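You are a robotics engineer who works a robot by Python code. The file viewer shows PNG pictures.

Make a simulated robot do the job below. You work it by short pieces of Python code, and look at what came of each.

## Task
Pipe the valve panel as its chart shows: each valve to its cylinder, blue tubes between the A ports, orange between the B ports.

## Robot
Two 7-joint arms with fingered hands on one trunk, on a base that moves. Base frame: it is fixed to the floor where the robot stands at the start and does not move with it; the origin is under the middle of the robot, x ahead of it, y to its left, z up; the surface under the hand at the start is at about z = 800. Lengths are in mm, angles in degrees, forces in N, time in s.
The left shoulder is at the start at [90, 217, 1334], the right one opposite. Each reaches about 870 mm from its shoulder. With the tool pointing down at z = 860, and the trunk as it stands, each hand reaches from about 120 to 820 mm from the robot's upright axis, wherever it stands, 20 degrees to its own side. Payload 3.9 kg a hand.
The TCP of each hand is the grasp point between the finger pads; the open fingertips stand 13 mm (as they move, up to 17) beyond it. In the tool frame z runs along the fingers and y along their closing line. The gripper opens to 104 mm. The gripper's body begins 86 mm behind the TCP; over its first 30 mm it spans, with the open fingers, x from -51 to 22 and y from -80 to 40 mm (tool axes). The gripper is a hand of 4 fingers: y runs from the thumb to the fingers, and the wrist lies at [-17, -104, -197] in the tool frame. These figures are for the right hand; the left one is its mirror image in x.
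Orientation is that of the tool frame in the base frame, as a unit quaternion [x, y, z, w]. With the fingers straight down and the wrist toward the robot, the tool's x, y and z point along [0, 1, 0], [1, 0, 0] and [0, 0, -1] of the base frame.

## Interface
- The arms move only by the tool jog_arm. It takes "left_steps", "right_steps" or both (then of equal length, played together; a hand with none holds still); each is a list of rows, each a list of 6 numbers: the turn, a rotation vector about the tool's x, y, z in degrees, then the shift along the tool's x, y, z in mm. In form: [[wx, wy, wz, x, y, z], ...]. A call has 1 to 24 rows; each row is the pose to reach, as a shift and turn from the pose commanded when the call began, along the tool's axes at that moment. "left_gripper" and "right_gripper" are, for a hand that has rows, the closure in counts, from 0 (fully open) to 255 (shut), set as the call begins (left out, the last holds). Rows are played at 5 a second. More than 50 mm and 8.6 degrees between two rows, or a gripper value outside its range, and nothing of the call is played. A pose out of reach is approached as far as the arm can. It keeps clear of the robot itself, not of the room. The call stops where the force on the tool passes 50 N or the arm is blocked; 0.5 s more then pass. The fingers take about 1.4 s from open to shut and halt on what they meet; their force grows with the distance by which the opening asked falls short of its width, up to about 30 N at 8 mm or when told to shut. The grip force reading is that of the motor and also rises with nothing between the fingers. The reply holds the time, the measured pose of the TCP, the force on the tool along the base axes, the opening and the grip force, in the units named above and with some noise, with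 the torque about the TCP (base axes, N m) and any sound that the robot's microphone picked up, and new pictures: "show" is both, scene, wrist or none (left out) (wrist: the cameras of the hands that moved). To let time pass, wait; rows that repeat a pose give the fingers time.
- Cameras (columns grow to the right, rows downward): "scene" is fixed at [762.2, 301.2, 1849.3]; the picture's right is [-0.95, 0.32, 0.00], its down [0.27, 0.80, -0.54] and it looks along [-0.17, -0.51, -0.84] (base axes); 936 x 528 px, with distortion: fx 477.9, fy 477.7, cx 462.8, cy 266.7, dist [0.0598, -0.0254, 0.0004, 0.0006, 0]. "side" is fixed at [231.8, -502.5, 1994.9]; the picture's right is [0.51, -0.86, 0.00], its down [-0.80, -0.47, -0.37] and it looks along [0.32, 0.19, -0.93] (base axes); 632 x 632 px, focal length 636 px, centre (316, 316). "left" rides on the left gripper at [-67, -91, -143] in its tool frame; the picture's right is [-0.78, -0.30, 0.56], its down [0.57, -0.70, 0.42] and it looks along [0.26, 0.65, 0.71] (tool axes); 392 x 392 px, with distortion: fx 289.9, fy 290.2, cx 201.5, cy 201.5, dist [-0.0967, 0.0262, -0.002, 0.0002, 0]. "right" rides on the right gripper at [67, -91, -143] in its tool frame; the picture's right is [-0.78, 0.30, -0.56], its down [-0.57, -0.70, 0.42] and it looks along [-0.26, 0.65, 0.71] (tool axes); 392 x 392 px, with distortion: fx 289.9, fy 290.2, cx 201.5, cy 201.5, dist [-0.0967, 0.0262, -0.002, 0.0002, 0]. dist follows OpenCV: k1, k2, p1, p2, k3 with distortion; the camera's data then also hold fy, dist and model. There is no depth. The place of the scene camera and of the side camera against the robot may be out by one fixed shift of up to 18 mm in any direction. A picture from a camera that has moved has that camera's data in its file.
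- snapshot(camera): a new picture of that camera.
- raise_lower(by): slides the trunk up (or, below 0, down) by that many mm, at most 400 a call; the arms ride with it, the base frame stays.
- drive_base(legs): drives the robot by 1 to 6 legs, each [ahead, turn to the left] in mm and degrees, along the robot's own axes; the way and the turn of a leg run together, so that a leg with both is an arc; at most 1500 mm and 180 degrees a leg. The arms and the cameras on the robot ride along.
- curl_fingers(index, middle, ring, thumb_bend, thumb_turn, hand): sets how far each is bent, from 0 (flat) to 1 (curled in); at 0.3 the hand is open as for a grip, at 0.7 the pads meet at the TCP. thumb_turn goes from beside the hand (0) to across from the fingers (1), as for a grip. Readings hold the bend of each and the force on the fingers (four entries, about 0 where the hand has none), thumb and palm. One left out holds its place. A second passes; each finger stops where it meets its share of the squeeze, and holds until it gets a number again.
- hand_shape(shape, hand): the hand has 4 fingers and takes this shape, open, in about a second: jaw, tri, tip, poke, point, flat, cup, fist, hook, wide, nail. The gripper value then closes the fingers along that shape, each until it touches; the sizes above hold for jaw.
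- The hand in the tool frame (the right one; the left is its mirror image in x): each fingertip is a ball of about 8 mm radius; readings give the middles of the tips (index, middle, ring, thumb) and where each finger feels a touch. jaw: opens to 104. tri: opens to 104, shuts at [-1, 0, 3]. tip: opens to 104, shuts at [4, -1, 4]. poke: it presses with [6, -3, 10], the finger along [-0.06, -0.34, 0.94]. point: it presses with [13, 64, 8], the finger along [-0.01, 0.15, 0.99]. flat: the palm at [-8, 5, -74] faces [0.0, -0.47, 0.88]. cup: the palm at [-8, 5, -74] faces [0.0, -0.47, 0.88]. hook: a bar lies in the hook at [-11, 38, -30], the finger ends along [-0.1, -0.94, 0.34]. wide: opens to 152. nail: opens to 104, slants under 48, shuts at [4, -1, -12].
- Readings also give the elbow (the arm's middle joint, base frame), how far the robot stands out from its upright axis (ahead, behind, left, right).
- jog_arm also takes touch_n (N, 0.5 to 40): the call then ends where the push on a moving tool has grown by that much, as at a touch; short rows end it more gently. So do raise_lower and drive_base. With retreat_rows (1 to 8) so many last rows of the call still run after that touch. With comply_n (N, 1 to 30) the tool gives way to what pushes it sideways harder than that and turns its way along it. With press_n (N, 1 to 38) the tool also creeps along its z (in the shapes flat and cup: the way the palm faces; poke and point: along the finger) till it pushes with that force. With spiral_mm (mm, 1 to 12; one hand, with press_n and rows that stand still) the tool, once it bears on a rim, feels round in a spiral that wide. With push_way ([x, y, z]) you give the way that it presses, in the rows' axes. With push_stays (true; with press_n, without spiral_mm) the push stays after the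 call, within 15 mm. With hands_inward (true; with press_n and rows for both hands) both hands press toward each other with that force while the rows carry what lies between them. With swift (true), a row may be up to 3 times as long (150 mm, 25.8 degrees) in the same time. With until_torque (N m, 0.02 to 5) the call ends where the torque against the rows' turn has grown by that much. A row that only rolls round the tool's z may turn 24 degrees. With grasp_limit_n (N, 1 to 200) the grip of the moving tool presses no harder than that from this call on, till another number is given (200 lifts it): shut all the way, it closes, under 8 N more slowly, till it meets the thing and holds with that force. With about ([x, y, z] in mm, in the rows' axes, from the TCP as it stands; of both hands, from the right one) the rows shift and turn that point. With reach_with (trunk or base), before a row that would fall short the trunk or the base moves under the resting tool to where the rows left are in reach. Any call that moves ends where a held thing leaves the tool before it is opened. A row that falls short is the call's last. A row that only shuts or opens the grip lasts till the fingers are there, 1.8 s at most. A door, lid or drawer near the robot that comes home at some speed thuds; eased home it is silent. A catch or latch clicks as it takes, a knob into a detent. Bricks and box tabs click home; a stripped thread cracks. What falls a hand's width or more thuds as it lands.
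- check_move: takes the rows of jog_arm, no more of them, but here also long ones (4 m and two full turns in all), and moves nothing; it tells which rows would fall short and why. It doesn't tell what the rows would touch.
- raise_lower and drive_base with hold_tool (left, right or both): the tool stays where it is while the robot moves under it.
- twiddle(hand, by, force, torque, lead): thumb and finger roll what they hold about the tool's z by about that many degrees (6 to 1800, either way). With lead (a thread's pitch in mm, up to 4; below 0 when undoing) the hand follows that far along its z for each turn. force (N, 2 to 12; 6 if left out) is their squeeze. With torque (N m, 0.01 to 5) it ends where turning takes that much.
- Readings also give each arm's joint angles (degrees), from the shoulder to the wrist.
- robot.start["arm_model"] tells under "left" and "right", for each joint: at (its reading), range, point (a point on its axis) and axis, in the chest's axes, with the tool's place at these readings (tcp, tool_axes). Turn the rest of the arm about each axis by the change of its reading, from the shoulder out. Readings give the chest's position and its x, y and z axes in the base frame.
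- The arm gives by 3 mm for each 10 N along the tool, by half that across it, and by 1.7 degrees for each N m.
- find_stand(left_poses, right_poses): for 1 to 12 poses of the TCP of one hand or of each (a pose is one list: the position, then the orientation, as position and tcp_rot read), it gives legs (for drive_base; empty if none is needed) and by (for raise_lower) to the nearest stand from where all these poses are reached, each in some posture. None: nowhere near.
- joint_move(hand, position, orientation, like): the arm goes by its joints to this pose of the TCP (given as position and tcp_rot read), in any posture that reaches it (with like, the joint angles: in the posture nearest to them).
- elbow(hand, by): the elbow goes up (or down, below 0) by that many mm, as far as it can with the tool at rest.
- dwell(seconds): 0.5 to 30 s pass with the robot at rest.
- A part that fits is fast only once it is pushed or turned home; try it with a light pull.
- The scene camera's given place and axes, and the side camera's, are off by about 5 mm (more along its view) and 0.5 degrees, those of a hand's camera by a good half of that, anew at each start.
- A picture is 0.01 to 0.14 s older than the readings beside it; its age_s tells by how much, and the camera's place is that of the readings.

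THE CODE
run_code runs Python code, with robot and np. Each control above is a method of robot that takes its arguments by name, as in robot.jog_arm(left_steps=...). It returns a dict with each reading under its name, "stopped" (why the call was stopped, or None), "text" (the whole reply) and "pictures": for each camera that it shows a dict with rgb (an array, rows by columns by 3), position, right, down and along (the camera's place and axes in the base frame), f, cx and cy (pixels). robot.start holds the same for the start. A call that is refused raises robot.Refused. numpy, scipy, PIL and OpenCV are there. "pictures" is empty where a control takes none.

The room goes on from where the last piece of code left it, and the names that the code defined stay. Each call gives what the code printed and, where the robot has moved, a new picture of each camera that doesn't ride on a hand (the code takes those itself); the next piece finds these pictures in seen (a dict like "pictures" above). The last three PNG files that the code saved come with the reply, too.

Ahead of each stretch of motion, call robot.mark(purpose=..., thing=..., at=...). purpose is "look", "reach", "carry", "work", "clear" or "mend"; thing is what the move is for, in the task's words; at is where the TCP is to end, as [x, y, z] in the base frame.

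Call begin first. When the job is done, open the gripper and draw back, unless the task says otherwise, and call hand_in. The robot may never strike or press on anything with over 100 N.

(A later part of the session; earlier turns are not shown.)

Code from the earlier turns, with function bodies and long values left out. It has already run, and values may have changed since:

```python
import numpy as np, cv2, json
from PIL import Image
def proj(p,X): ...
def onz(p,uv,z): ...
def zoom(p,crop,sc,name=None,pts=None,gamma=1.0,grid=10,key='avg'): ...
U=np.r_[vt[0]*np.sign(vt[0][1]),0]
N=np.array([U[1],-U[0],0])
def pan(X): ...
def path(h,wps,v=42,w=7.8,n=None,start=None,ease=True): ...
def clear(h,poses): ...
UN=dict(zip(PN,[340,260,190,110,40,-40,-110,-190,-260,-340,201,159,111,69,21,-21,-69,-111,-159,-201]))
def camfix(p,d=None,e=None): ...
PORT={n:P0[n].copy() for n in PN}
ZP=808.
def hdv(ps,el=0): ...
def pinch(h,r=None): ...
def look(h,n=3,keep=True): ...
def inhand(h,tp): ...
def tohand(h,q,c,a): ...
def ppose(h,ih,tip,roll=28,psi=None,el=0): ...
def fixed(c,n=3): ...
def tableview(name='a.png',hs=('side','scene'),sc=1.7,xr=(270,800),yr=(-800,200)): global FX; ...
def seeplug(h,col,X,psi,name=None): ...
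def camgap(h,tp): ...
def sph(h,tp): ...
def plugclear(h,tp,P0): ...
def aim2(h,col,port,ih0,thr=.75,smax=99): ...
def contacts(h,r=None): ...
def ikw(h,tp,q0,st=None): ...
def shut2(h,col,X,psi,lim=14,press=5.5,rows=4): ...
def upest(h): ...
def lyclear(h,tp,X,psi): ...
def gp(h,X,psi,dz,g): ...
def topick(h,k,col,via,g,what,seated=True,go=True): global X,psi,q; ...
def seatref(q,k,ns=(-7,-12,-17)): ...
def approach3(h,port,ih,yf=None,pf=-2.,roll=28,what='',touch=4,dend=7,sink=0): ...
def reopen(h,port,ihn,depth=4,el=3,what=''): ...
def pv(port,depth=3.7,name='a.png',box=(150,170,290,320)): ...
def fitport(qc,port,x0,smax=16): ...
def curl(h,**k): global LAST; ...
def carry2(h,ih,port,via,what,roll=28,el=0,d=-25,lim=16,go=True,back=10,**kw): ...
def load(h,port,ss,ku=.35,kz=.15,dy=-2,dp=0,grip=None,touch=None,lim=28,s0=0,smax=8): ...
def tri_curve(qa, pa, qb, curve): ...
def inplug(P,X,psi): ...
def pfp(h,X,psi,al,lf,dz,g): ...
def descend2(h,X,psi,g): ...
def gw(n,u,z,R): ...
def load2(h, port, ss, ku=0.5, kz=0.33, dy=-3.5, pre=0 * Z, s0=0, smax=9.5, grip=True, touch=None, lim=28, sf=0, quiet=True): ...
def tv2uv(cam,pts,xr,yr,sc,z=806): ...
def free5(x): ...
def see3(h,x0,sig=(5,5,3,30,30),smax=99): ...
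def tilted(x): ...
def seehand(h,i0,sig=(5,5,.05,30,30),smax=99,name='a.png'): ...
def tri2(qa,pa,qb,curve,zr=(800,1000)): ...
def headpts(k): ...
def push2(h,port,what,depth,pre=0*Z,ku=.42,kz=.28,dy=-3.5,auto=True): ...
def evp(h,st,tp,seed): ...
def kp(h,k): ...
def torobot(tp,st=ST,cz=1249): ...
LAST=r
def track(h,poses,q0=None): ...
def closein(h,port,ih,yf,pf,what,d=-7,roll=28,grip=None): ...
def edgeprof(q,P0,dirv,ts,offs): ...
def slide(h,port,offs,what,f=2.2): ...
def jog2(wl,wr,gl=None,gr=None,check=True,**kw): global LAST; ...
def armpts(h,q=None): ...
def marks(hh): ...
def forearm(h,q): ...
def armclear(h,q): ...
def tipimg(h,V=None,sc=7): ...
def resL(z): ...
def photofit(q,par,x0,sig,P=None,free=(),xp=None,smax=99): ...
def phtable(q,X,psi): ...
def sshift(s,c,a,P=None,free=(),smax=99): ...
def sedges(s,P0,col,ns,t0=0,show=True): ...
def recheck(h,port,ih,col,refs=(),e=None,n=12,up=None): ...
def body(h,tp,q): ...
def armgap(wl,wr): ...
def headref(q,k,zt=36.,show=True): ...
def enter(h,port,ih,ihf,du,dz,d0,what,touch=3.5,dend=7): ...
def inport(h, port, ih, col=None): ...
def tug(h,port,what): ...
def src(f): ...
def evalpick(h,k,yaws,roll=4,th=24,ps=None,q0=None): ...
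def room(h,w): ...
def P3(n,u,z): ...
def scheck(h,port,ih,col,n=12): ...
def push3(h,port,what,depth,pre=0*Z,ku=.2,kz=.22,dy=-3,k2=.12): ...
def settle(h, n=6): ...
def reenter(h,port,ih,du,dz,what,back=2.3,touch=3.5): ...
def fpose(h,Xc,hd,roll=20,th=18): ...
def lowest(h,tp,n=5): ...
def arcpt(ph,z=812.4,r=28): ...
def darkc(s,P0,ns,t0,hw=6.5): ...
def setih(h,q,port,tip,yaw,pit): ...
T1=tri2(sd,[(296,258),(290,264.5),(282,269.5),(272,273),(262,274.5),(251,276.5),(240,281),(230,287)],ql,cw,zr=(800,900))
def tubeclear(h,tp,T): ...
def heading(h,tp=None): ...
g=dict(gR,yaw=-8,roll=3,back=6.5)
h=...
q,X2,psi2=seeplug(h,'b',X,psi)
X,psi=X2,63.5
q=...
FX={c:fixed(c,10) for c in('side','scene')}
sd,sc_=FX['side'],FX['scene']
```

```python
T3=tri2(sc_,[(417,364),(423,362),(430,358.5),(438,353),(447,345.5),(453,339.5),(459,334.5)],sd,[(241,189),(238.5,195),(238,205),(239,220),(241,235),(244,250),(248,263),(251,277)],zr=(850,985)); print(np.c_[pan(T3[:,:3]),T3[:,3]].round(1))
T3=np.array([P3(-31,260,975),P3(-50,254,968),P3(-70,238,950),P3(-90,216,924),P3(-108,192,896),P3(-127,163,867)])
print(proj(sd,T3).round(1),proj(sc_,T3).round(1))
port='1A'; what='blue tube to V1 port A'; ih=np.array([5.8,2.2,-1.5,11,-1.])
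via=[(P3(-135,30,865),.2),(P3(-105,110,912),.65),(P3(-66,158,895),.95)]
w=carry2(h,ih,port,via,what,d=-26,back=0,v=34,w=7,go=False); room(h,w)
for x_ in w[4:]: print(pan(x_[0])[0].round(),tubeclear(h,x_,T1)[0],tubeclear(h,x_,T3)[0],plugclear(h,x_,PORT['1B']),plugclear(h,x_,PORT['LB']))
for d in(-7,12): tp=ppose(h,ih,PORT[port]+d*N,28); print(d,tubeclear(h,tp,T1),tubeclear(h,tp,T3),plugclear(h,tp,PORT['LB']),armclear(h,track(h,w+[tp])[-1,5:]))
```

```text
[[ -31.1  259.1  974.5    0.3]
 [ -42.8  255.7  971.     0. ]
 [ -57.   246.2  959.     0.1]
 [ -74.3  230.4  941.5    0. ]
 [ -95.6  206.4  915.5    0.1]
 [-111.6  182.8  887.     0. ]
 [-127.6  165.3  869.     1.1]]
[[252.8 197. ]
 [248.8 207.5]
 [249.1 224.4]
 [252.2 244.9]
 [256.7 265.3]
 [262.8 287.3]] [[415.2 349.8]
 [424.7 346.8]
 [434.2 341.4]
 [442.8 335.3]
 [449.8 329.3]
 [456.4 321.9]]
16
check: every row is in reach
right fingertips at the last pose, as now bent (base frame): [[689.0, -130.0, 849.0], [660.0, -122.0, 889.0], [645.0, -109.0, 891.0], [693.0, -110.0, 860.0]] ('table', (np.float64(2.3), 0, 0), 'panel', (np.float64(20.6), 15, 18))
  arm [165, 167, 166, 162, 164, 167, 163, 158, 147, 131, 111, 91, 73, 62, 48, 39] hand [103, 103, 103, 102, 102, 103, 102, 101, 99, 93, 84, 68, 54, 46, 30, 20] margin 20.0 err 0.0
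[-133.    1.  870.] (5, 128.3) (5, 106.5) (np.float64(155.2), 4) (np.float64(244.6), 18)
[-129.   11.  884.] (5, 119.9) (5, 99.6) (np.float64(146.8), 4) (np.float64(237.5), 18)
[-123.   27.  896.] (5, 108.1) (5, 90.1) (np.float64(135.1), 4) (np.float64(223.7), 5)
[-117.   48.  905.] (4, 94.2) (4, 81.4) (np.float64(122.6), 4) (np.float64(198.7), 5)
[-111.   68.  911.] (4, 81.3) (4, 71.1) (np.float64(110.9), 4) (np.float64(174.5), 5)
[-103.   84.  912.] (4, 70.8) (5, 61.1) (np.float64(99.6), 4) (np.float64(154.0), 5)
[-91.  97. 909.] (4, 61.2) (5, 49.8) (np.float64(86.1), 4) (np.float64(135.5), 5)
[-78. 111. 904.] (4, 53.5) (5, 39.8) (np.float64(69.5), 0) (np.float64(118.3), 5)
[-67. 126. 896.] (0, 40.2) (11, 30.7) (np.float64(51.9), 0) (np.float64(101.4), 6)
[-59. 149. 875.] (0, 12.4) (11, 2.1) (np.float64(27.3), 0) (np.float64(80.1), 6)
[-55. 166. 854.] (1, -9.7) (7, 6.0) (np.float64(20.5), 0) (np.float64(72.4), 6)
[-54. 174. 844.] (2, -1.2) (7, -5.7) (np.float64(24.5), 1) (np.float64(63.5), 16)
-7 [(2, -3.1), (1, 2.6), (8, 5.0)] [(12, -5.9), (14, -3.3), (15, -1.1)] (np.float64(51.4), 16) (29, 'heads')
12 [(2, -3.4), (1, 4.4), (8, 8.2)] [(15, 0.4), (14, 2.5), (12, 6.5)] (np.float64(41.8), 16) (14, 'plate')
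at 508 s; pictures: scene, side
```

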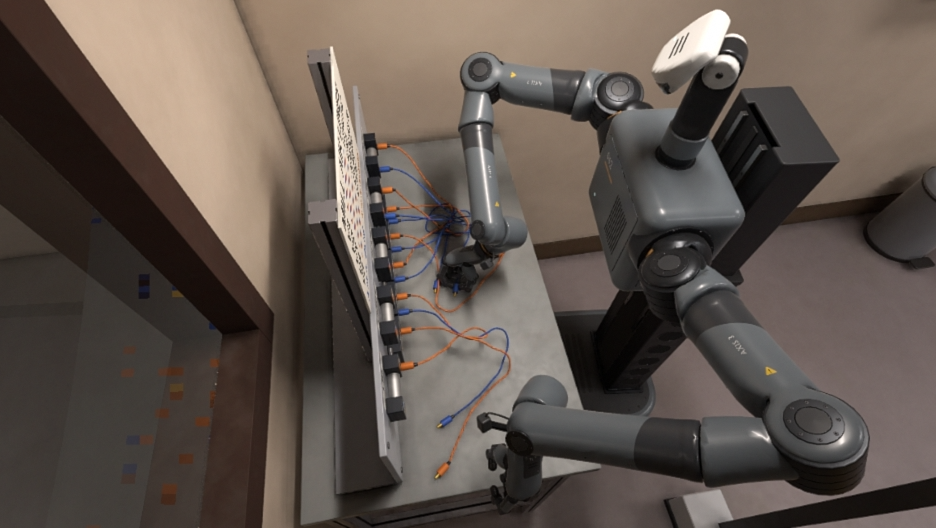

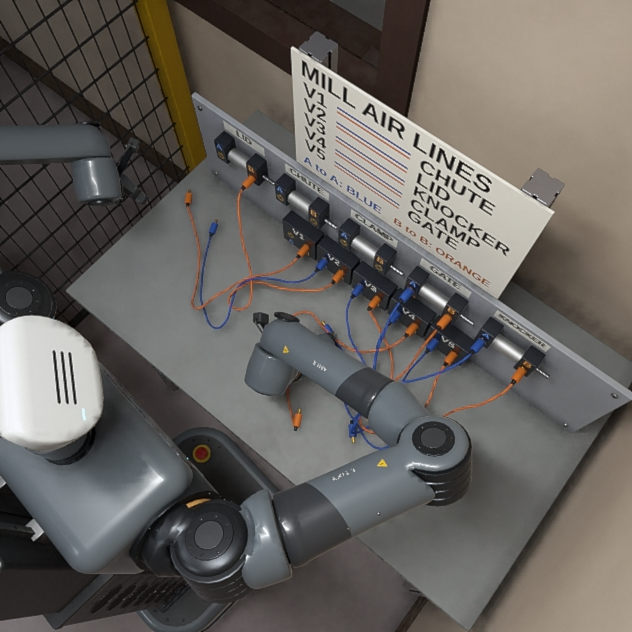

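```python
print(pan(P3(0,0,800)),pan(PORT['3A']),UN['3A'],UN['LB'],pan(PORT['LB']),UN['GA'],pan(PORT['GA']))
O0=PORT['3A']-pan(PORT['3A'])[0,0]*N-pan(PORT['3A'])[0,1]*U
def P3(n,u,z): return np.r_[(O0+n*N+u*U)[:2],z]
print(pan(P3(-31,260,975)))
T3=tri2(sc_,[(417,364),(423,362),(430,358.5),(438,353),(447,345.5),(453,339.5),(459,334.5)],sd,[(241,189),(238.5,195),(238,205),(239,220),(241,235),(244,250),(248,263),(251,277)],zr=(850,985))[:,:3]
for via in([(P3(-135,30,865),.2),(P3(-100,110,912),.65),(P3(-60,168,890),.97)],):
    w=carry2(h,ih,port,via,what,d=-24,back=0,v=34,w=7,go=False); room(h,w)
    for x_ in w[6:]: print(pan(x_[0])[0].round(),tubeclear(h,x_,T1)[0],tubeclear(h,x_,T3)[0],plugclear(h,x_,PORT['1B']),plugclear(h,x_,PORT['LB']))
for d in(-7,12): tp=ppose(h,ih,PORT[port]+d*N,28); print(d,tubeclear(h,tp,T1),tubeclear(h,tp,T3),plugclear(h,tp,PORT['1B']))
```

```text
[[  0.       -29.980352 800.      ]] [[  0.          -8.980352   855.36286469]] 21 260 [[  0.         260.         975.15405285]] -110 [[   0.         -110.          975.15405285]]
[[-31. 260. 975.]]
16
check: every row is in reach
right fingertips at the last pose, as now bent (base frame): [[691.0, -130.0, 849.0], [662.0, -122.0, 889.0], [647.0, -109.0, 891.0], [695.0, -110.0, 860.0]] ('table', (np.float64(2.3), 0, 0), 'panel', (np.float64(19.3), 15, 18))
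  arm [165, 167, 172, 174, 171, 167, 162, 157, 146, 130, 113, 94, 75, 61, 49, 38] hand [103, 103, 103, 102, 102, 102, 100, 98, 95, 90, 82, 69, 54, 46, 31, 19] margin 18.0 err 0.0
[-122.   62.  894.] (4, 79.9) (5, 85.7) (np.float64(113.6), 0) (np.float64(195.1), 5)
[-116.   78.  903.] (4, 71.1) (5, 79.7) (np.float64(104.9), 0) (np.float64(173.0), 5)
[-108.   94.  910.] (4, 64.2) (5, 73.0) (np.float64(95.9), 0) (np.float64(151.6), 5)
[-100.  110.  912.] (4, 58.6) (5, 62.2) (np.float64(86.1), 0) (np.float64(131.2), 5)
[-90. 127. 910.] (0, 51.7) (5, 48.4) (np.float64(73.5), 0) (np.float64(109.6), 5)
[-78. 145. 905.] (0, 40.0) (5, 34.2) (np.float64(59.7), 0) (np.float64(87.7), 5)
[-66. 161. 898.] (10, 31.1) (5, 25.1) (np.float64(48.1), 0) (np.float64(69.8), 6)
[-57. 170. 882.] (10, 13.8) (11, 10.4) (np.float64(35.1), 0) (np.float64(58.8), 6)
[-53. 174. 857.] (10, -4.2) (11, 7.5) (np.float64(23.0), 1) (np.float64(64.6), 6)
[-52. 174. 844.] (2, -1.8) (11, 15.0) (np.float64(22.7), 1) (np.float64(62.1), 16)
-7 [(2, -3.1), (1, 2.6), (8, 5.0)] [(12, 16.9), (14, 18.6), (15, 20.2)] (np.float64(8.1), 1)
12 [(2, -3.4), (1, 4.4), (8, 8.2)] [(15, 23.6), (14, 24.3), (12, 25.2)] (np.float64(-1.2), 2)
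at 508 s; pictures: scene, side
```

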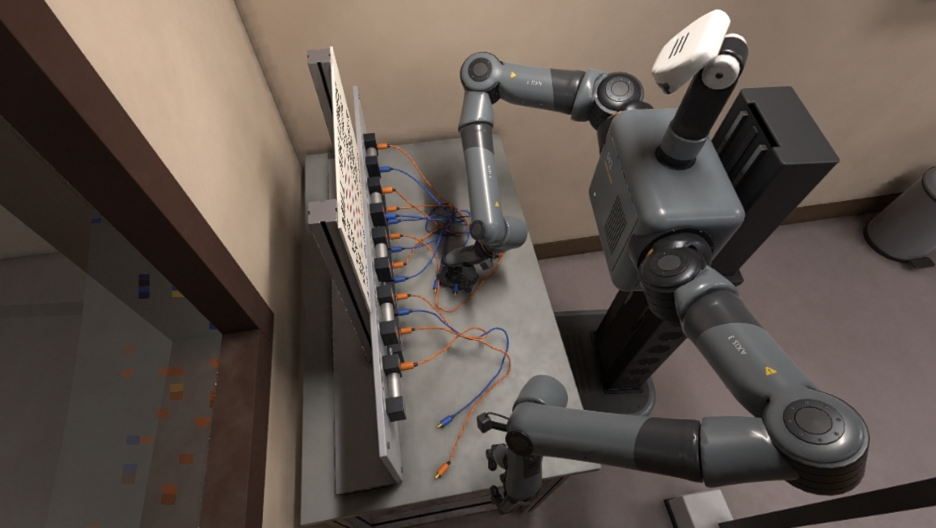

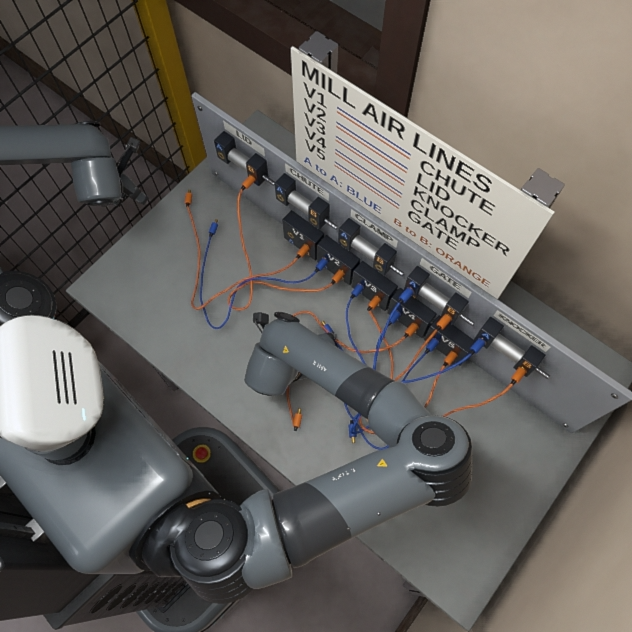

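```python
via=[(P3(-135,30,865),.2),(P3(-100,110,912),.65),(P3(-61,168,890),.97)]; ih[3]=12
r=carry2(h,ih,port,via,what,d=-26,back=0,v=32,w=7)
print(contacts(h)); ih[2]=.75*upest(h)-.5
q,ih2,im=aim2(h,'b',port,ih,thr=.7); Image.fromarray(im).save('b.png'); scheck(h,port,ih2,'b')
```

```text
16
check: every row is in reach
right fingertips at the last pose, as now bent (base frame): [[689.0, -130.0, 849.0], [660.0, -121.0, 889.0], [645.0, -108.0, 892.0], [694.0, -110.0, 860.0]] ('table', (np.float64(2.3), 0, 0), 'panel', (np.float64(19.6), 15, 18))
t=512.0 stop=None right pos=[ 693.9 -115.2  841.5] pan=[-54.3 174.5 841.5] F=[-0.2, -0.1, -0.3] T=[-0.02, 0.03, 0.02] w=4.8 gf=7.2 ff=[8.6, 0.0, 0.0, 0.1, 8.4, 0.0]
   tips [7.2, 8.5, -11.1] [-1.5, -13.2, -12.7] q [82.1, 2.4, -75.5, 55.9, -109.8, 91.5, 7.0] chest z 1155.9
   extra {'right_touch': [[5.1, 2.9, -11.3], None, None, [0.2, -8.6, -11.2]], "right joints allow a turn about the tool's z of": [200.0, -140.0]}
[array([-0.2, -4.9, -0.9]), array([-2.1,  7.3, -2.3])]
  reg ['1A'] shift [-0.16  0.26 -0.01  0.    0.    0.  ] res [0.]
  edge [ 5.3  4.2 -1.7  7.2 -1.7] photo [ 6.14  3.39 -1.69 11.94  1.4 ] rms 2.0 
  tip rel port [-25.89   1.19  -1.5 ] axis [-0.8  2. ]
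[-25.89   1.19  -1.5 ] zf -0.44 apparent tip 1.85 slope -0.03 expected pin 1.98 body 2.28 upper edge -4.75
 pin [(2.7, 48), (2.7, 58), (2.7, 58), (2.7, 44)]
 body [(2.1, 24), (2.0, 30), (1.7, 27), (1.2, 18), (0.5, 9)]
   edges [-3.51 10.03] centre 3.26 width 13.5 levels [95. 23. 39.]
at 512 s; pictures: scene, side, b.png, a.png
```

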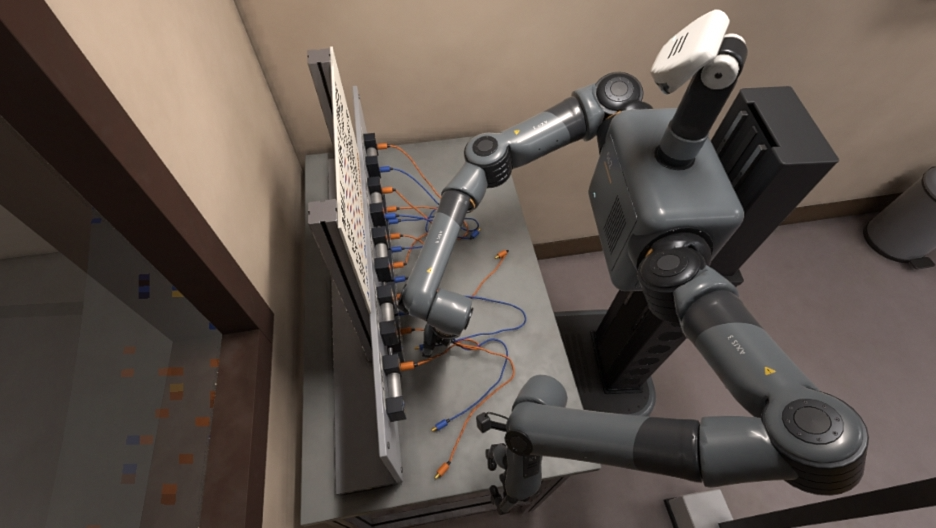

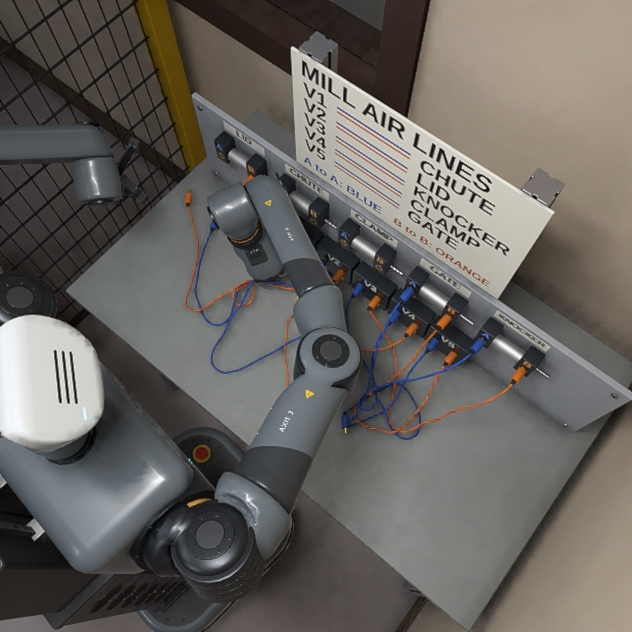

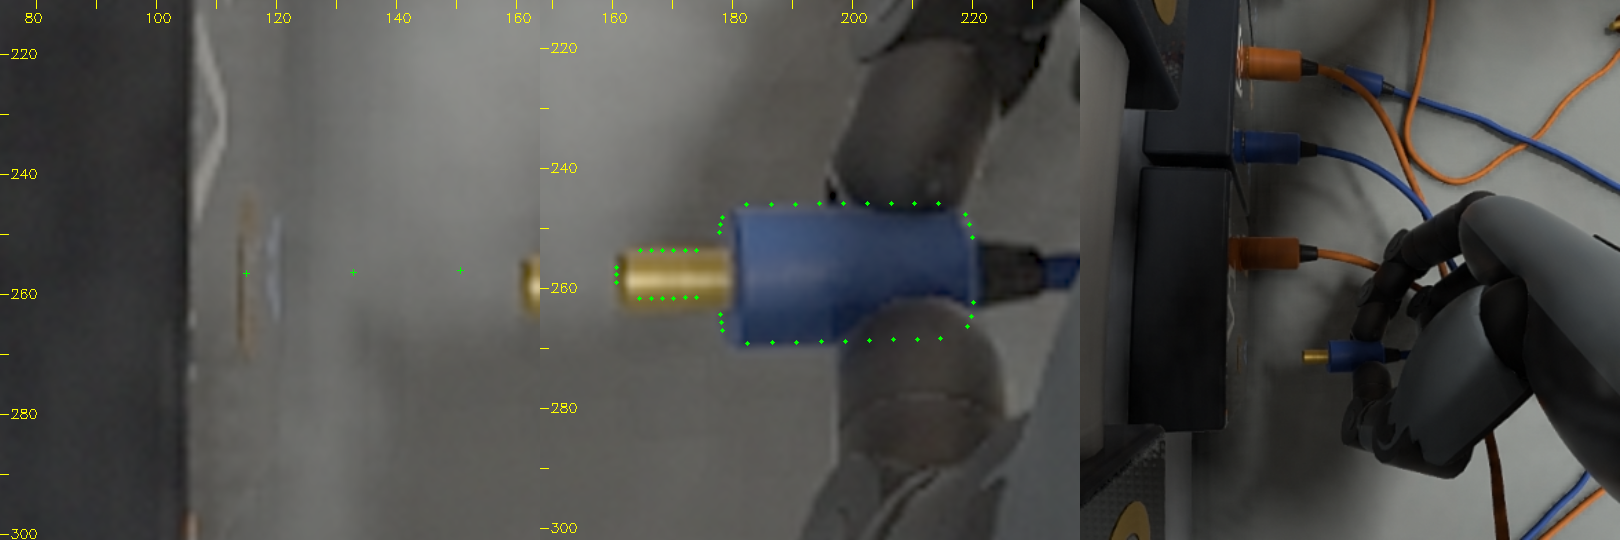

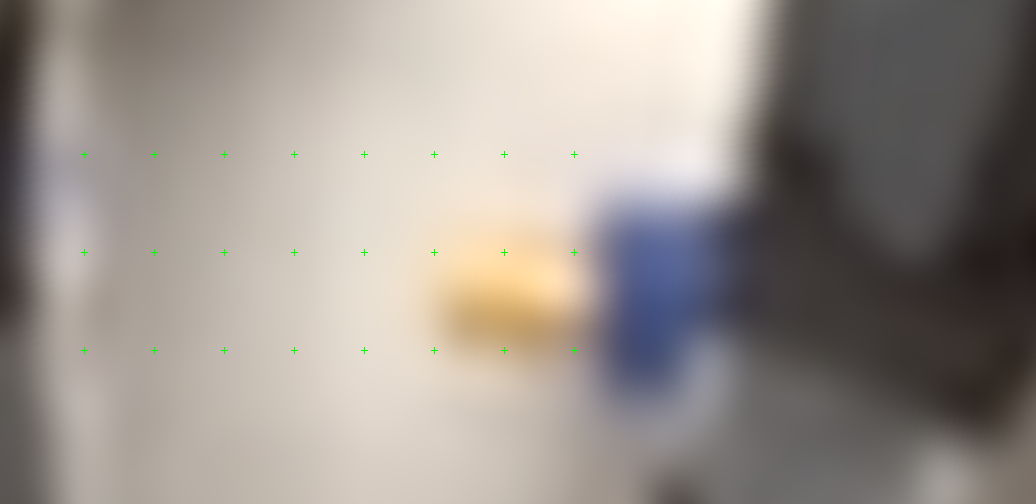

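```python
ih=setih(h,q,port,(-25.6,1.7,-2.4),-.4,.5); print(ih.round(2))
for rl in(25,28,32):
  for yf in(10,12,14,16):
    i=ih.copy(); i[3]=yf; i[4]=-1; i[0]-=2.5; pe=ppose(h,i,PORT[port]+10.7*N,rl); P,rad=sph(h,pe)
    print(rl,yf,'cam',camgap(h,pe)[1::2][:2],'panel',clear(h,[pe])[3],'1B',plugclear(h,pe,PORT['1B']),'arm',armclear(h,track(h,[pe])[0,5:]))
print(np.array(LAST['right_fingertips']))
```

```text
[ 6.37  3.61 -2.11 11.59 -0.16]
25 10 cam (np.float64(27.6), np.float64(1025.0)) panel (np.float64(0.8), 0, 5) 1B (np.float64(-1.7), 1) arm (16, 'plate')
25 12 cam (np.float64(30.4), np.float64(1024.0)) panel (np.float64(-1.5), 0, 19) 1B (np.float64(-1.5), 1) arm (12, 'plate')
25 14 cam (np.float64(33.5), np.float64(1024.0)) panel (np.float64(-4.3), 0, 19) 1B (np.float64(-1.1), 1) arm (9, 'plate')
25 16 cam (np.float64(36.7), np.float64(1023.0)) panel (np.float64(-7.2), 0, 19) 1B (np.float64(-0.7), 1) arm (6, 'plate')
28 10 cam (np.float64(27.6), np.float64(1025.0)) panel (np.float64(0.2), 0, 5) 1B (np.float64(-1.1), 2) arm (15, 'plate')
28 12 cam (np.float64(30.4), np.float64(1024.0)) panel (np.float64(-1.5), 0, 19) 1B (np.float64(-0.4), 2) arm (12, 'plate')
28 14 cam (np.float64(33.5), np.float64(1024.0)) panel (np.float64(-4.3), 0, 19) 1B (np.float64(0.1), 1) arm (8, 'plate')
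28 16 cam (np.float64(36.7), np.float64(1023.0)) panel (np.float64(-7.2), 0, 19) 1B (np.float64(0.4), 1) arm (5, 'plate')
32 10 cam (np.float64(27.6), np.float64(1025.0)) panel (np.float64(-0.2), 0, 5) 1B (np.float64(-2.1), 2) arm (14, 'plate')
32 12 cam (np.float64(30.4), np.float64(1024.0)) panel (np.float64(-1.5), 0, 5) 1B (np.float64(-1.4), 2) arm (11, 'plate')
32 14 cam (np.float64(33.5), np.float64(1023.0)) panel (np.float64(-4.3), 0, 19) 1B (np.float64(-0.5), 2) arm (7, 'plate')
32 16 cam (np.float64(36.7), np.float64(1022.0)) panel (np.float64(-7.2), 0, 19) 1B (np.float64(0.4), 2) arm (4, 'plate')
[[  7.2   8.5 -11.1]
 [-10.9  -2.  -58.5]
 [-30.3  -5.4 -63.6]
 [ -1.5 -13.2 -12.7]]
at 512 s; pictures: none, as the robot has not moved
```

```python
ihf=closein(h,port,ih,11,-2.3,what)
ih2,rel_,qc=recheck(h,port,ih,'b',refs=('1B',))
```

```text
at home ('cam n max', np.float64(22.4), 'z', np.float64(1025.0), np.float64(1056.0), 'u', np.float64(164.0)) ('table', (np.float64(37.1), 0, 1), 'panel', (np.float64(2.4), 0, 5))
t=513.3 stop=None right pos=[ 712.7 -117.4  844.7] pan=[-35.4 175.1 844.7] F=[-0.3, -0.2, 0.5] T=[0.02, -0.03, -0.03] w=4.8 gf=7.2 ff=[8.5, 0.0, 0.1, 0.1, 8.0, 0.0]
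   tips [7.2, 8.5, -11.1] [-1.5, -13.2, -12.7] q [83.0, 1.5, -75.4, 52.4, -110.4, 90.1, 5.3] chest z 1155.8
   extra {'right_touch': [[4.4, 3.3, -11.1], None, None, [1.4, -8.4, -10.9]], "right joints allow a turn about the tool's z of": [200.0, -130.0]}
   [array([-0.8, -5.2, -1.4]), array([-1. ,  6.9, -2.1])]
  in hand [ 5.8   3.45 -2.11 10.88 -0.21] 2.0 tip [-7.91  0.71  1.61] axis [-1.5  1.6] contacts up -1.8
   1B seen at du,width [(np.float64(-0.0), np.float32(14.0)), (np.float64(-0.09), np.float32(13.9)), (np.float64(-0.12), np.float32(13.9))] rear end n -24.4
   edges [-5.89  7.12] centre 0.61 width 13.0 levels [72. 18. 31.]
  du 0.78 scene pin [(0.5, 45), (0.7, 54), (0.8, 52), (0.9, 37)] expected pin 0.25 body 0.63 upper edge -6.4 zf -0.44
at 513 s; pictures: scene, side, a.png
```

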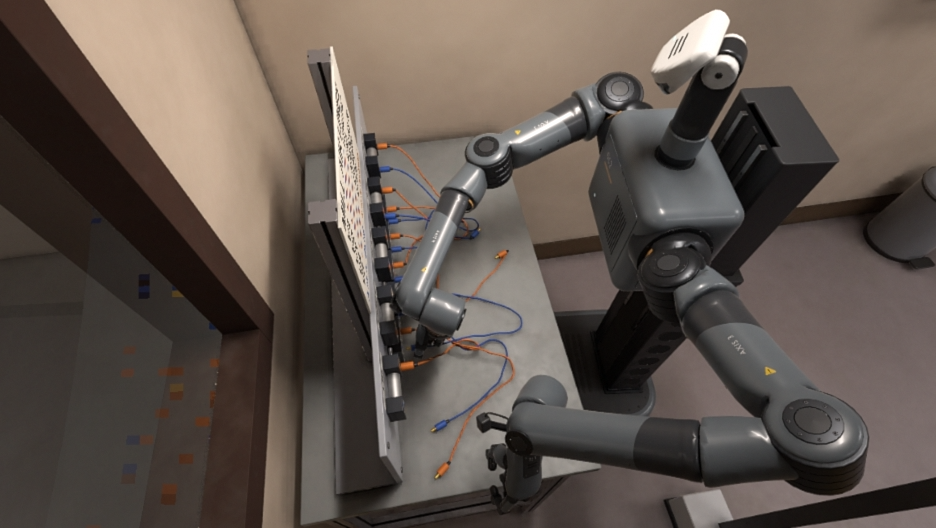

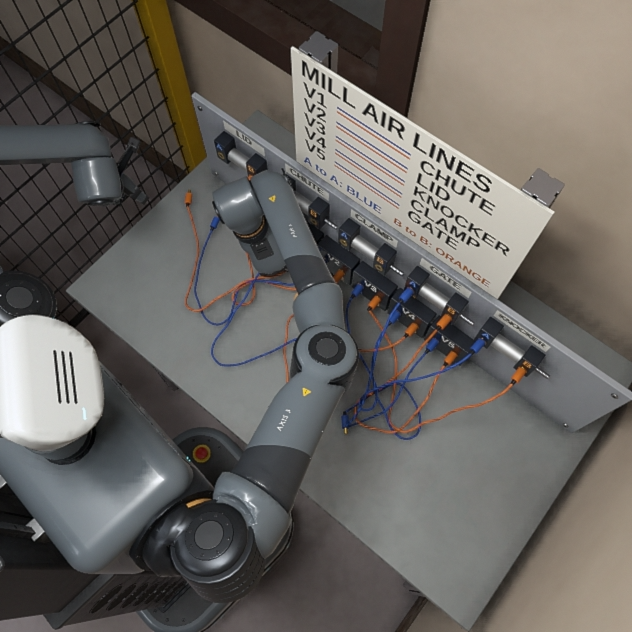

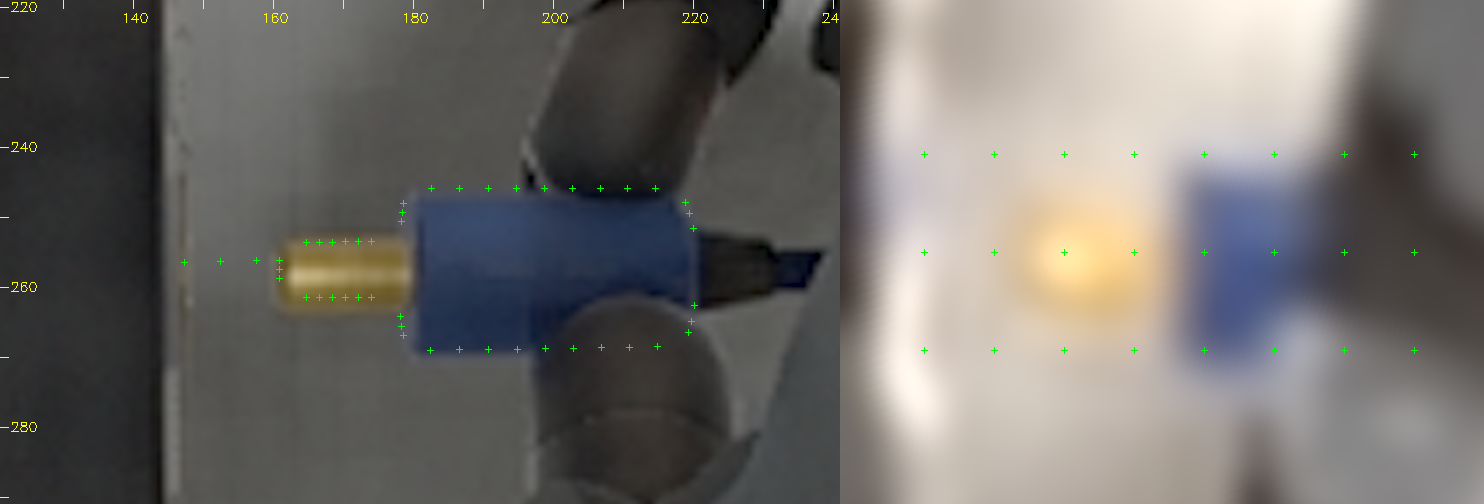

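```python
ih=ih2.copy()
r=enter(h,port,ih,ihf,.95,.6,rel_[0],what)
x,rel_,qc=inport(h,port,ih,'b')
```

```text
t=515.6 stop=stopped in row 9 (right hand): the force on the tool changed by as much as was asked; the commanded pose now lies on the row's line, as far along as the tool got right pos=[ 721.3 -122.1  844.2] pan=[-26.2 171.8 844.2] F=[-3.4, 1.0, -0.7] T=[0.03, 0.03, -0.16] w=3.4 gf=15.7 ff=[15.2, 0.0, 0.0, 0.0, 15.3, 0.0]
   tips [8.3, 8.2, -10.4] [-1.7, -13.0, -12.2] q [83.3, 0.9, -75.3, 49.9, -110.3, 89.6, 3.7] chest z 1155.8
   extra {'right_touch': [[5.0, 3.7, -10.0], None, None, [0.4, -7.6, -10.2]], "right joints allow a turn about the tool's z of": [200.0, -130.0], 'stopped in row 9 (right hand)': "the force on the tool changed by as much as was asked; the commanded pose now lies on the row's line, as far along as the tool got"}
   F n,u,z [-3.5  0.5 -0.7] moment about tip n,u,z [  30.   53. -171.] []
   [array([ 0.1, -5.7, -2.2]), array([-1.8,  6.3, -3.2])]
  in hand [ 5.7  3.  -2.1 13.8  0.4] 2.3 tip [ 0.9 -0.9  1.4] axis [0.7 3.5] 13.9
   edges [-7.24  6.24] centre -0.5 width 13.5 levels [57. 10. 28.]
   upper edge if in line -7.0
at 516 s; pictures: scene, side, a.png
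```

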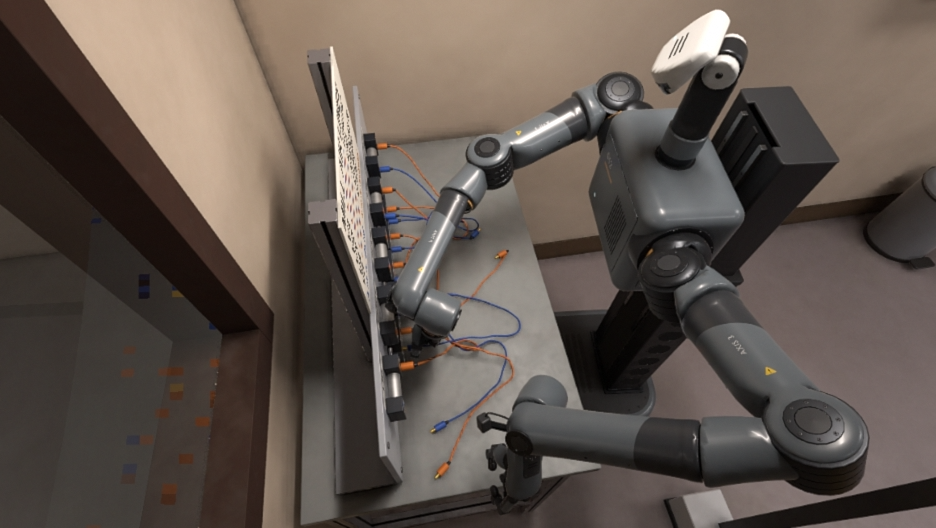

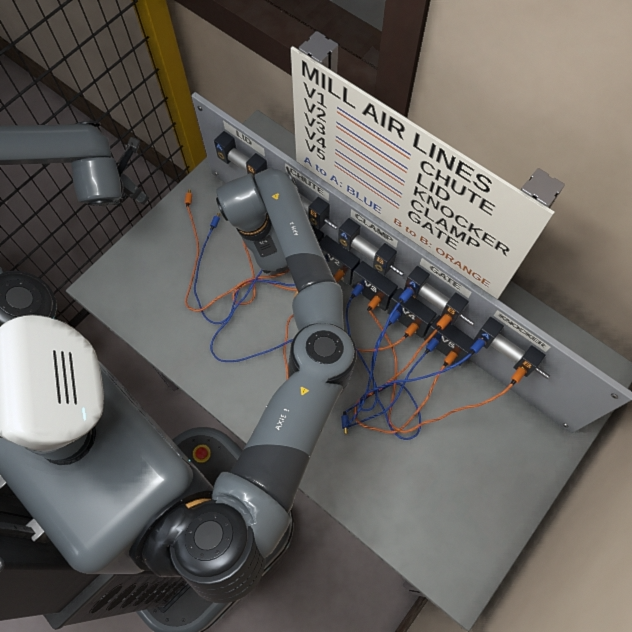

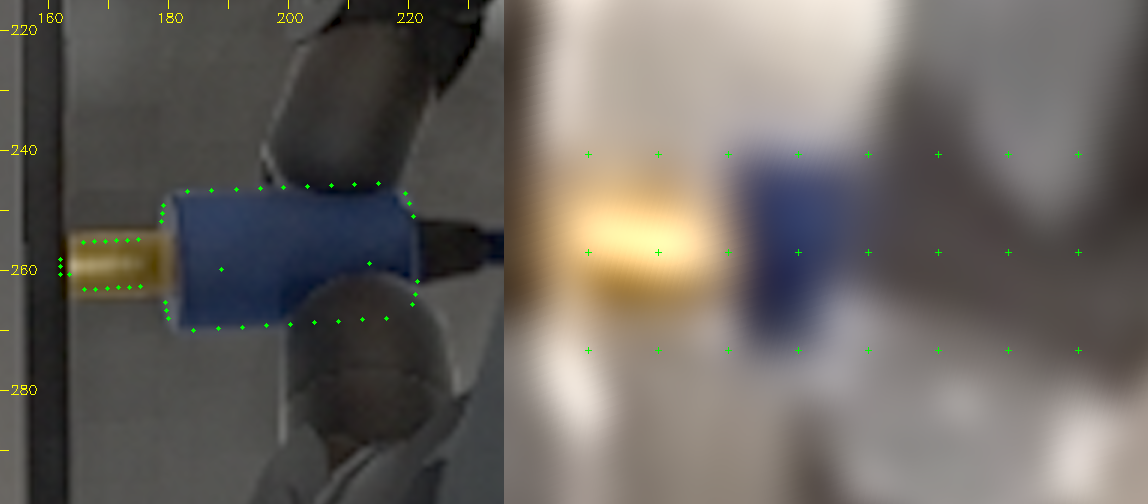

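```python
V=look(h,4,keep=False); q=camfix(V); q['tp']=V['tcp']; P,rad=sph(h,q['tp'])
Image.fromarray(np.hstack([zoom(q,(150,130,330,300),5,gamma=.5,pts=proj(q,P[[0,1,2,3,8,9,10,11]])),cv2.resize(zoom(fixed('scene',10),(385,300,465,368),10,gamma=.6),(1000,850))])).save('a.png')
print(pan(P[[0,1,2,3,8,9,10,11]]).round(0),plugclear(h,q['tp'],PORT['1B']),tubeclear(h,q['tp'],T1)); print(LAST['right_bend'])
```

```text
[[-32. 151. 847.]
 [-40. 139. 847.]
 [-53. 123. 861.]
 [-64. 121. 902.]
 [-61. 147. 854.]
 [-51. 167. 866.]
 [-79. 159. 854.]
 [-69. 178. 868.]] (np.float64(2.8), 1) [(2, -2.6), (1, 2.1), (8, 5.1)]
[0.75, 1.0, 1.0, 0.5, 1.0]
at 516 s; pictures: a.png
```

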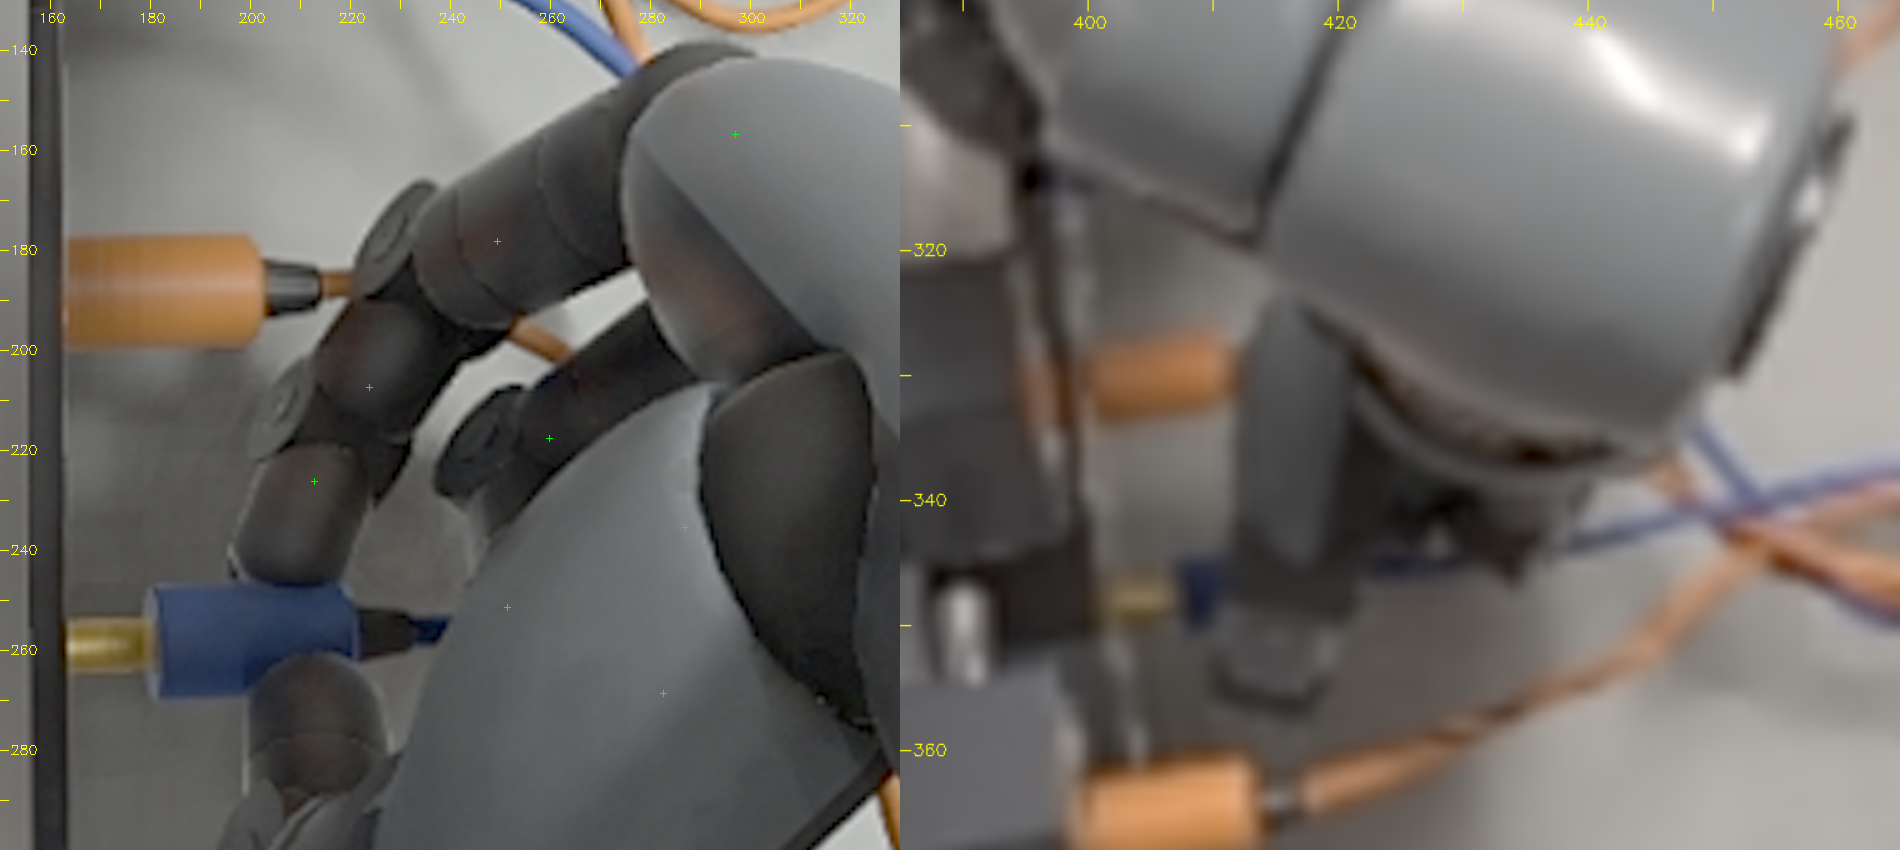

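```python
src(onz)
def ontool(q,uv,xt):
    p,R=q['tp']; A=onz(q,np.array([uv],float),800.)[0]; C=np.array(q['position']); a,c=R.T@(A-p),R.T@(C-p); t=(xt-c[0])/(a[0]-c[0]); return c+t*(a-c)
print('tip reading',LAST['right_fingertips'][0],proj(q,(q['tp'][0]+q['tp'][1]@np.array(LAST['right_fingertips'][0]))[None]))
FING=np.array([ontool(q,uv,xt) for uv,xt in(((209,236),8.3),((219,214),8.8),((231,198),9.2),((243,184),9.7),((262,171),10.2),((282,160),10.6))]); print(FING.round(1))
def fingclear(h,tp,P0,rad=8.5):
    Fg=FING*([1,1,1] if h=='right' else [-1,1,1]); t=np.linspace(0,1,5)[:,None]; X=np.vstack([Fg[i]+(Fg[i+1]-Fg[i])*t for i in range(len(Fg)-1)]); X=tp[0]+X@tp[1].T
    d=X-P0; n=-(d@N); r=np.linalg.norm(d-np.outer(d@N,N),axis=1)
    body=np.hypot(np.maximum(n-24.4,0),np.maximum(r-7,0)); boot=np.hypot(np.maximum(n-31.5,0),np.maximum(r-3.7,0)); tube=np.hypot(np.maximum(n-55,0),np.maximum(r-2,0))
    return round(float(np.minimum(body,boot).min()-rad),1),round(float(tube.min()-rad),1)
print('now',fingclear(h,q['tp'],PORT['1B']))
for rl in(28,14,10,6,2):
  for yf,pf in((11,-2),(14,-4),(16,-6)):
    i=ih.copy(); i[3]=yf; i[4]=pf; i[0]-=2.5; pe=ppose(h,i,PORT[port]+10.7*N,rl); t=track(h,path(h,[pe]))[-1]
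    print(rl,yf,pf,'finger',fingclear(h,pe,PORT['1B']),'cam',[float(v) for v in camgap(h,pe)[1:7:2][:1]],float(camgap(h,pe)[3]),float(camgap(h,pe)[6]),'LB',plugclear(h,pe,PORT['LB'])[0],tubeclear(h,pe,T3)[0],'arm',armclear(h,t[5:]),'margin',t[3].round(),'err',t[4].round(1),'q4',t[8].round())
```

```text
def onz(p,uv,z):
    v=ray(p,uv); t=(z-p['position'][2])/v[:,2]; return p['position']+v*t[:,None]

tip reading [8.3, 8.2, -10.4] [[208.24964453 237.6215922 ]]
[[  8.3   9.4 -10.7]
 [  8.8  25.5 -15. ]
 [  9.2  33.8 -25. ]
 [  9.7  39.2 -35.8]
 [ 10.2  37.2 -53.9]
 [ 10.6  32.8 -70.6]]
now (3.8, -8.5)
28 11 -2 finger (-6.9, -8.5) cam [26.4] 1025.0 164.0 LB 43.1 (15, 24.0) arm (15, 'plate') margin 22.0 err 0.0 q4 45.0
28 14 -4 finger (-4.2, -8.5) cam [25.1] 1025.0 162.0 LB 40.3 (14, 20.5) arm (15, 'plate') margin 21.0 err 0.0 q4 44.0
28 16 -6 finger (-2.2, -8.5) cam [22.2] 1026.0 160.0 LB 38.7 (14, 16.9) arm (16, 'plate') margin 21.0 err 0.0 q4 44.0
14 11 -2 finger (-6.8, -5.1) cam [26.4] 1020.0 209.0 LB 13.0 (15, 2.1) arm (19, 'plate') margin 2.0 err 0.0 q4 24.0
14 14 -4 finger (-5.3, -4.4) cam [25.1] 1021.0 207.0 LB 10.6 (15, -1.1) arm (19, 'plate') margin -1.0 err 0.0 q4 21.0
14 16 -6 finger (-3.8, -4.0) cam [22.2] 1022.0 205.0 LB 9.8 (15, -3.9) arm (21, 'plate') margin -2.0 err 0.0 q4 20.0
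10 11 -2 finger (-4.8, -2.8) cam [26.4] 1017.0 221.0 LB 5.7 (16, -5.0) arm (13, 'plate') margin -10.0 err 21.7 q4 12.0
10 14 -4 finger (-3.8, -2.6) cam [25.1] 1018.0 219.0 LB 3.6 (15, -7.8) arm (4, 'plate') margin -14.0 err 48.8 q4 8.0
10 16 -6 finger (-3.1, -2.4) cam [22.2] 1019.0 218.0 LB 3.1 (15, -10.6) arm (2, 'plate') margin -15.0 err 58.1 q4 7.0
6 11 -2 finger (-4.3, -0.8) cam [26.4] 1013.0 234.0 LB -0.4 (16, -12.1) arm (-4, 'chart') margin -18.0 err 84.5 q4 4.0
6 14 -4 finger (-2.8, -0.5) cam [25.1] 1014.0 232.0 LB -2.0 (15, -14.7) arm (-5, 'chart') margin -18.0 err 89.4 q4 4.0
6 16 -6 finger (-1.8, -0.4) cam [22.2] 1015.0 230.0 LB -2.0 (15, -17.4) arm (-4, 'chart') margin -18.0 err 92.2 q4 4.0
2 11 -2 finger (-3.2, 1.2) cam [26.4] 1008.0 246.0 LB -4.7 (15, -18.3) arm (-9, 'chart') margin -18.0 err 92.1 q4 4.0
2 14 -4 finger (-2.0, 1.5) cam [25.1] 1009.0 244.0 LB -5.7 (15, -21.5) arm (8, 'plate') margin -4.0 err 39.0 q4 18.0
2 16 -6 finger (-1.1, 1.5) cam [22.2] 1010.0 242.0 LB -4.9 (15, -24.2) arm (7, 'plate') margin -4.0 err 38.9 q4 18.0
at 516 s; pictures: none, as the robot has not moved
```

```python
for rl in(18,23,28,36,44):
  for yf,pf in((16,-6),(19,-8),(22,-10),(22,-16)):
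    i=ih.copy(); i[3]=yf; i[4]=pf; i[0]-=2; pe=ppose(h,i,PORT[port]+10.7*N,rl); t=track(h,path(h,[pe]))[-1]; cg=camgap(h,pe)
    print(rl,yf,pf,'finger',fingclear(h,pe,PORT['1B']),'cam',float(cg[1]),float(cg[3]),float(cg[6]),'panel',clear(h,[pe])[3][::2],'LB',tubeclear(h,pe,T3)[0],'arm',armclear(h,t[5:]),'q4',t[8].round())
for d in(-30,-7,13):
    tp=ppose('left',np.array([6,-1,-1,-6,0.]),PORT['1A']+d*N,28); print('left',d,tubeclear('left',tp,T3),plugclear('left',tp,PORT['LB']),plugclear('left',tp,PORT['1B']))
tableview(sc=1.9,xr=(330,800),yr=(-560,220))
```

```text
18 16 -6 finger (-3.6, -5.7) cam 21.8 1024.0 192.0 panel (np.float64(0.3), 5) LB (15, 2.5) arm (19, 'plate') q4 29.0
18 19 -8 finger (-1.1, -4.8) cam 20.3 1025.0 190.0 panel (np.float64(-1.0), 5) LB (15, -0.4) arm (18, 'plate') q4 28.0
18 22 -10 finger (1.3, -3.9) cam 18.6 1025.0 187.0 panel (np.float64(-2.3), 5) LB (15, -3.0) arm (18, 'plate') q4 26.0
18 22 -16 finger (2.9, -4.9) cam -0.0 1027.0 187.0 panel (np.float64(-1.2), 5) LB (15, -9.8) arm (25, 'heads') q4 32.0
23 16 -6 finger (-3.1, -8.1) cam 21.8 1026.0 176.0 panel (np.float64(-1.3), 5) LB (15, 10.5) arm (17, 'plate') q4 37.0
23 19 -8 finger (-0.5, -7.1) cam 20.3 1026.0 174.0 panel (np.float64(-2.7), 5) LB (15, 7.7) arm (17, 'plate') q4 36.0
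23 22 -10 finger (2.2, -6.1) cam 18.6 1026.0 171.0 panel (np.float64(-4.2), 5) LB (14, 4.6) arm (16, 'plate') q4 35.0
23 22 -16 finger (4.3, -5.1) cam -0.0 1028.0 171.0 panel (np.float64(-2.8), 5) LB (14, -3.4) arm (25, 'heads') q4 40.0
28 16 -6 finger (-1.7, -8.5) cam 21.8 1026.0 160.0 panel (np.float64(-2.5), 5) LB (14, 16.6) arm (16, 'plate') q4 44.0
28 19 -8 finger (0.9, -8.5) cam 20.3 1026.0 158.0 panel (np.float64(-4.0), 5) LB (12, 12.7) arm (15, 'plate') q4 43.0
28 22 -10 finger (3.4, -6.7) cam 18.6 1026.0 155.0 panel (np.float64(-5.5), 5) LB (12, 8.8) arm (15, 'plate') q4 41.0
28 22 -16 finger (6.0, -5.7) cam -0.0 1028.0 154.0 panel (np.float64(-3.8), 5) LB (14, 0.7) arm (26, 'heads') q4 46.0
36 16 -6 finger (1.2, -7.8) cam 21.8 1023.0 134.0 panel (np.float64(-2.9), 5) LB (12, 20.6) arm (15, 'plate') q4 52.0
36 19 -8 finger (3.6, -8.5) cam 20.3 1023.0 132.0 panel (np.float64(-4.3), 5) LB (12, 16.3) arm (14, 'plate') q4 51.0
36 22 -10 finger (6.1, -8.5) cam 18.6 1023.0 129.0 panel (np.float64(-5.6), 5) LB (12, 12.4) arm (13, 'plate') q4 50.0
36 22 -16 finger (9.1, -6.2) cam -0.0 1024.0 129.0 panel (np.float64(-3.7), 5) LB (12, 5.7) arm (25, 'heads') q4 54.0
44 16 -6 finger (5.0, -5.4) cam 21.8 1015.0 109.0 panel (np.float64(-2.2), 5) LB (12, 23.8) arm (13, 'plate') q4 58.0
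44 19 -8 finger (7.1, -7.7) cam 20.3 1014.0 107.0 panel (np.float64(-3.5), 5) LB (12, 19.8) arm (12, 'plate') q4 58.0
44 22 -10 finger (9.3, -8.5) cam 18.6 1014.0 104.0 panel (np.float64(-4.6), 5) LB (12, 15.9) arm (12, 'plate') q4 57.0
44 22 -16 finger (12.6, -4.9) cam -0.0 1015.0 104.0 panel (np.float64(-2.8), 5) LB (12, 8.6) arm (21, 'heads') q4 60.0
left -30 [(13, -12.4), (14, 3.2), (3, 5.7)] (np.float64(76.6), 13) (np.float64(26.1), 4)
left -7 [(13, -11.3), (12, -10.6), (14, -8.7)] (np.float64(62.3), 13) (np.float64(16.5), 4)
left 13 [(14, -2.1), (12, 1.3), (13, 3.1)] (np.float64(53.0), 15) (np.float64(13.4), 4)
at 516 s; pictures: a.png
```

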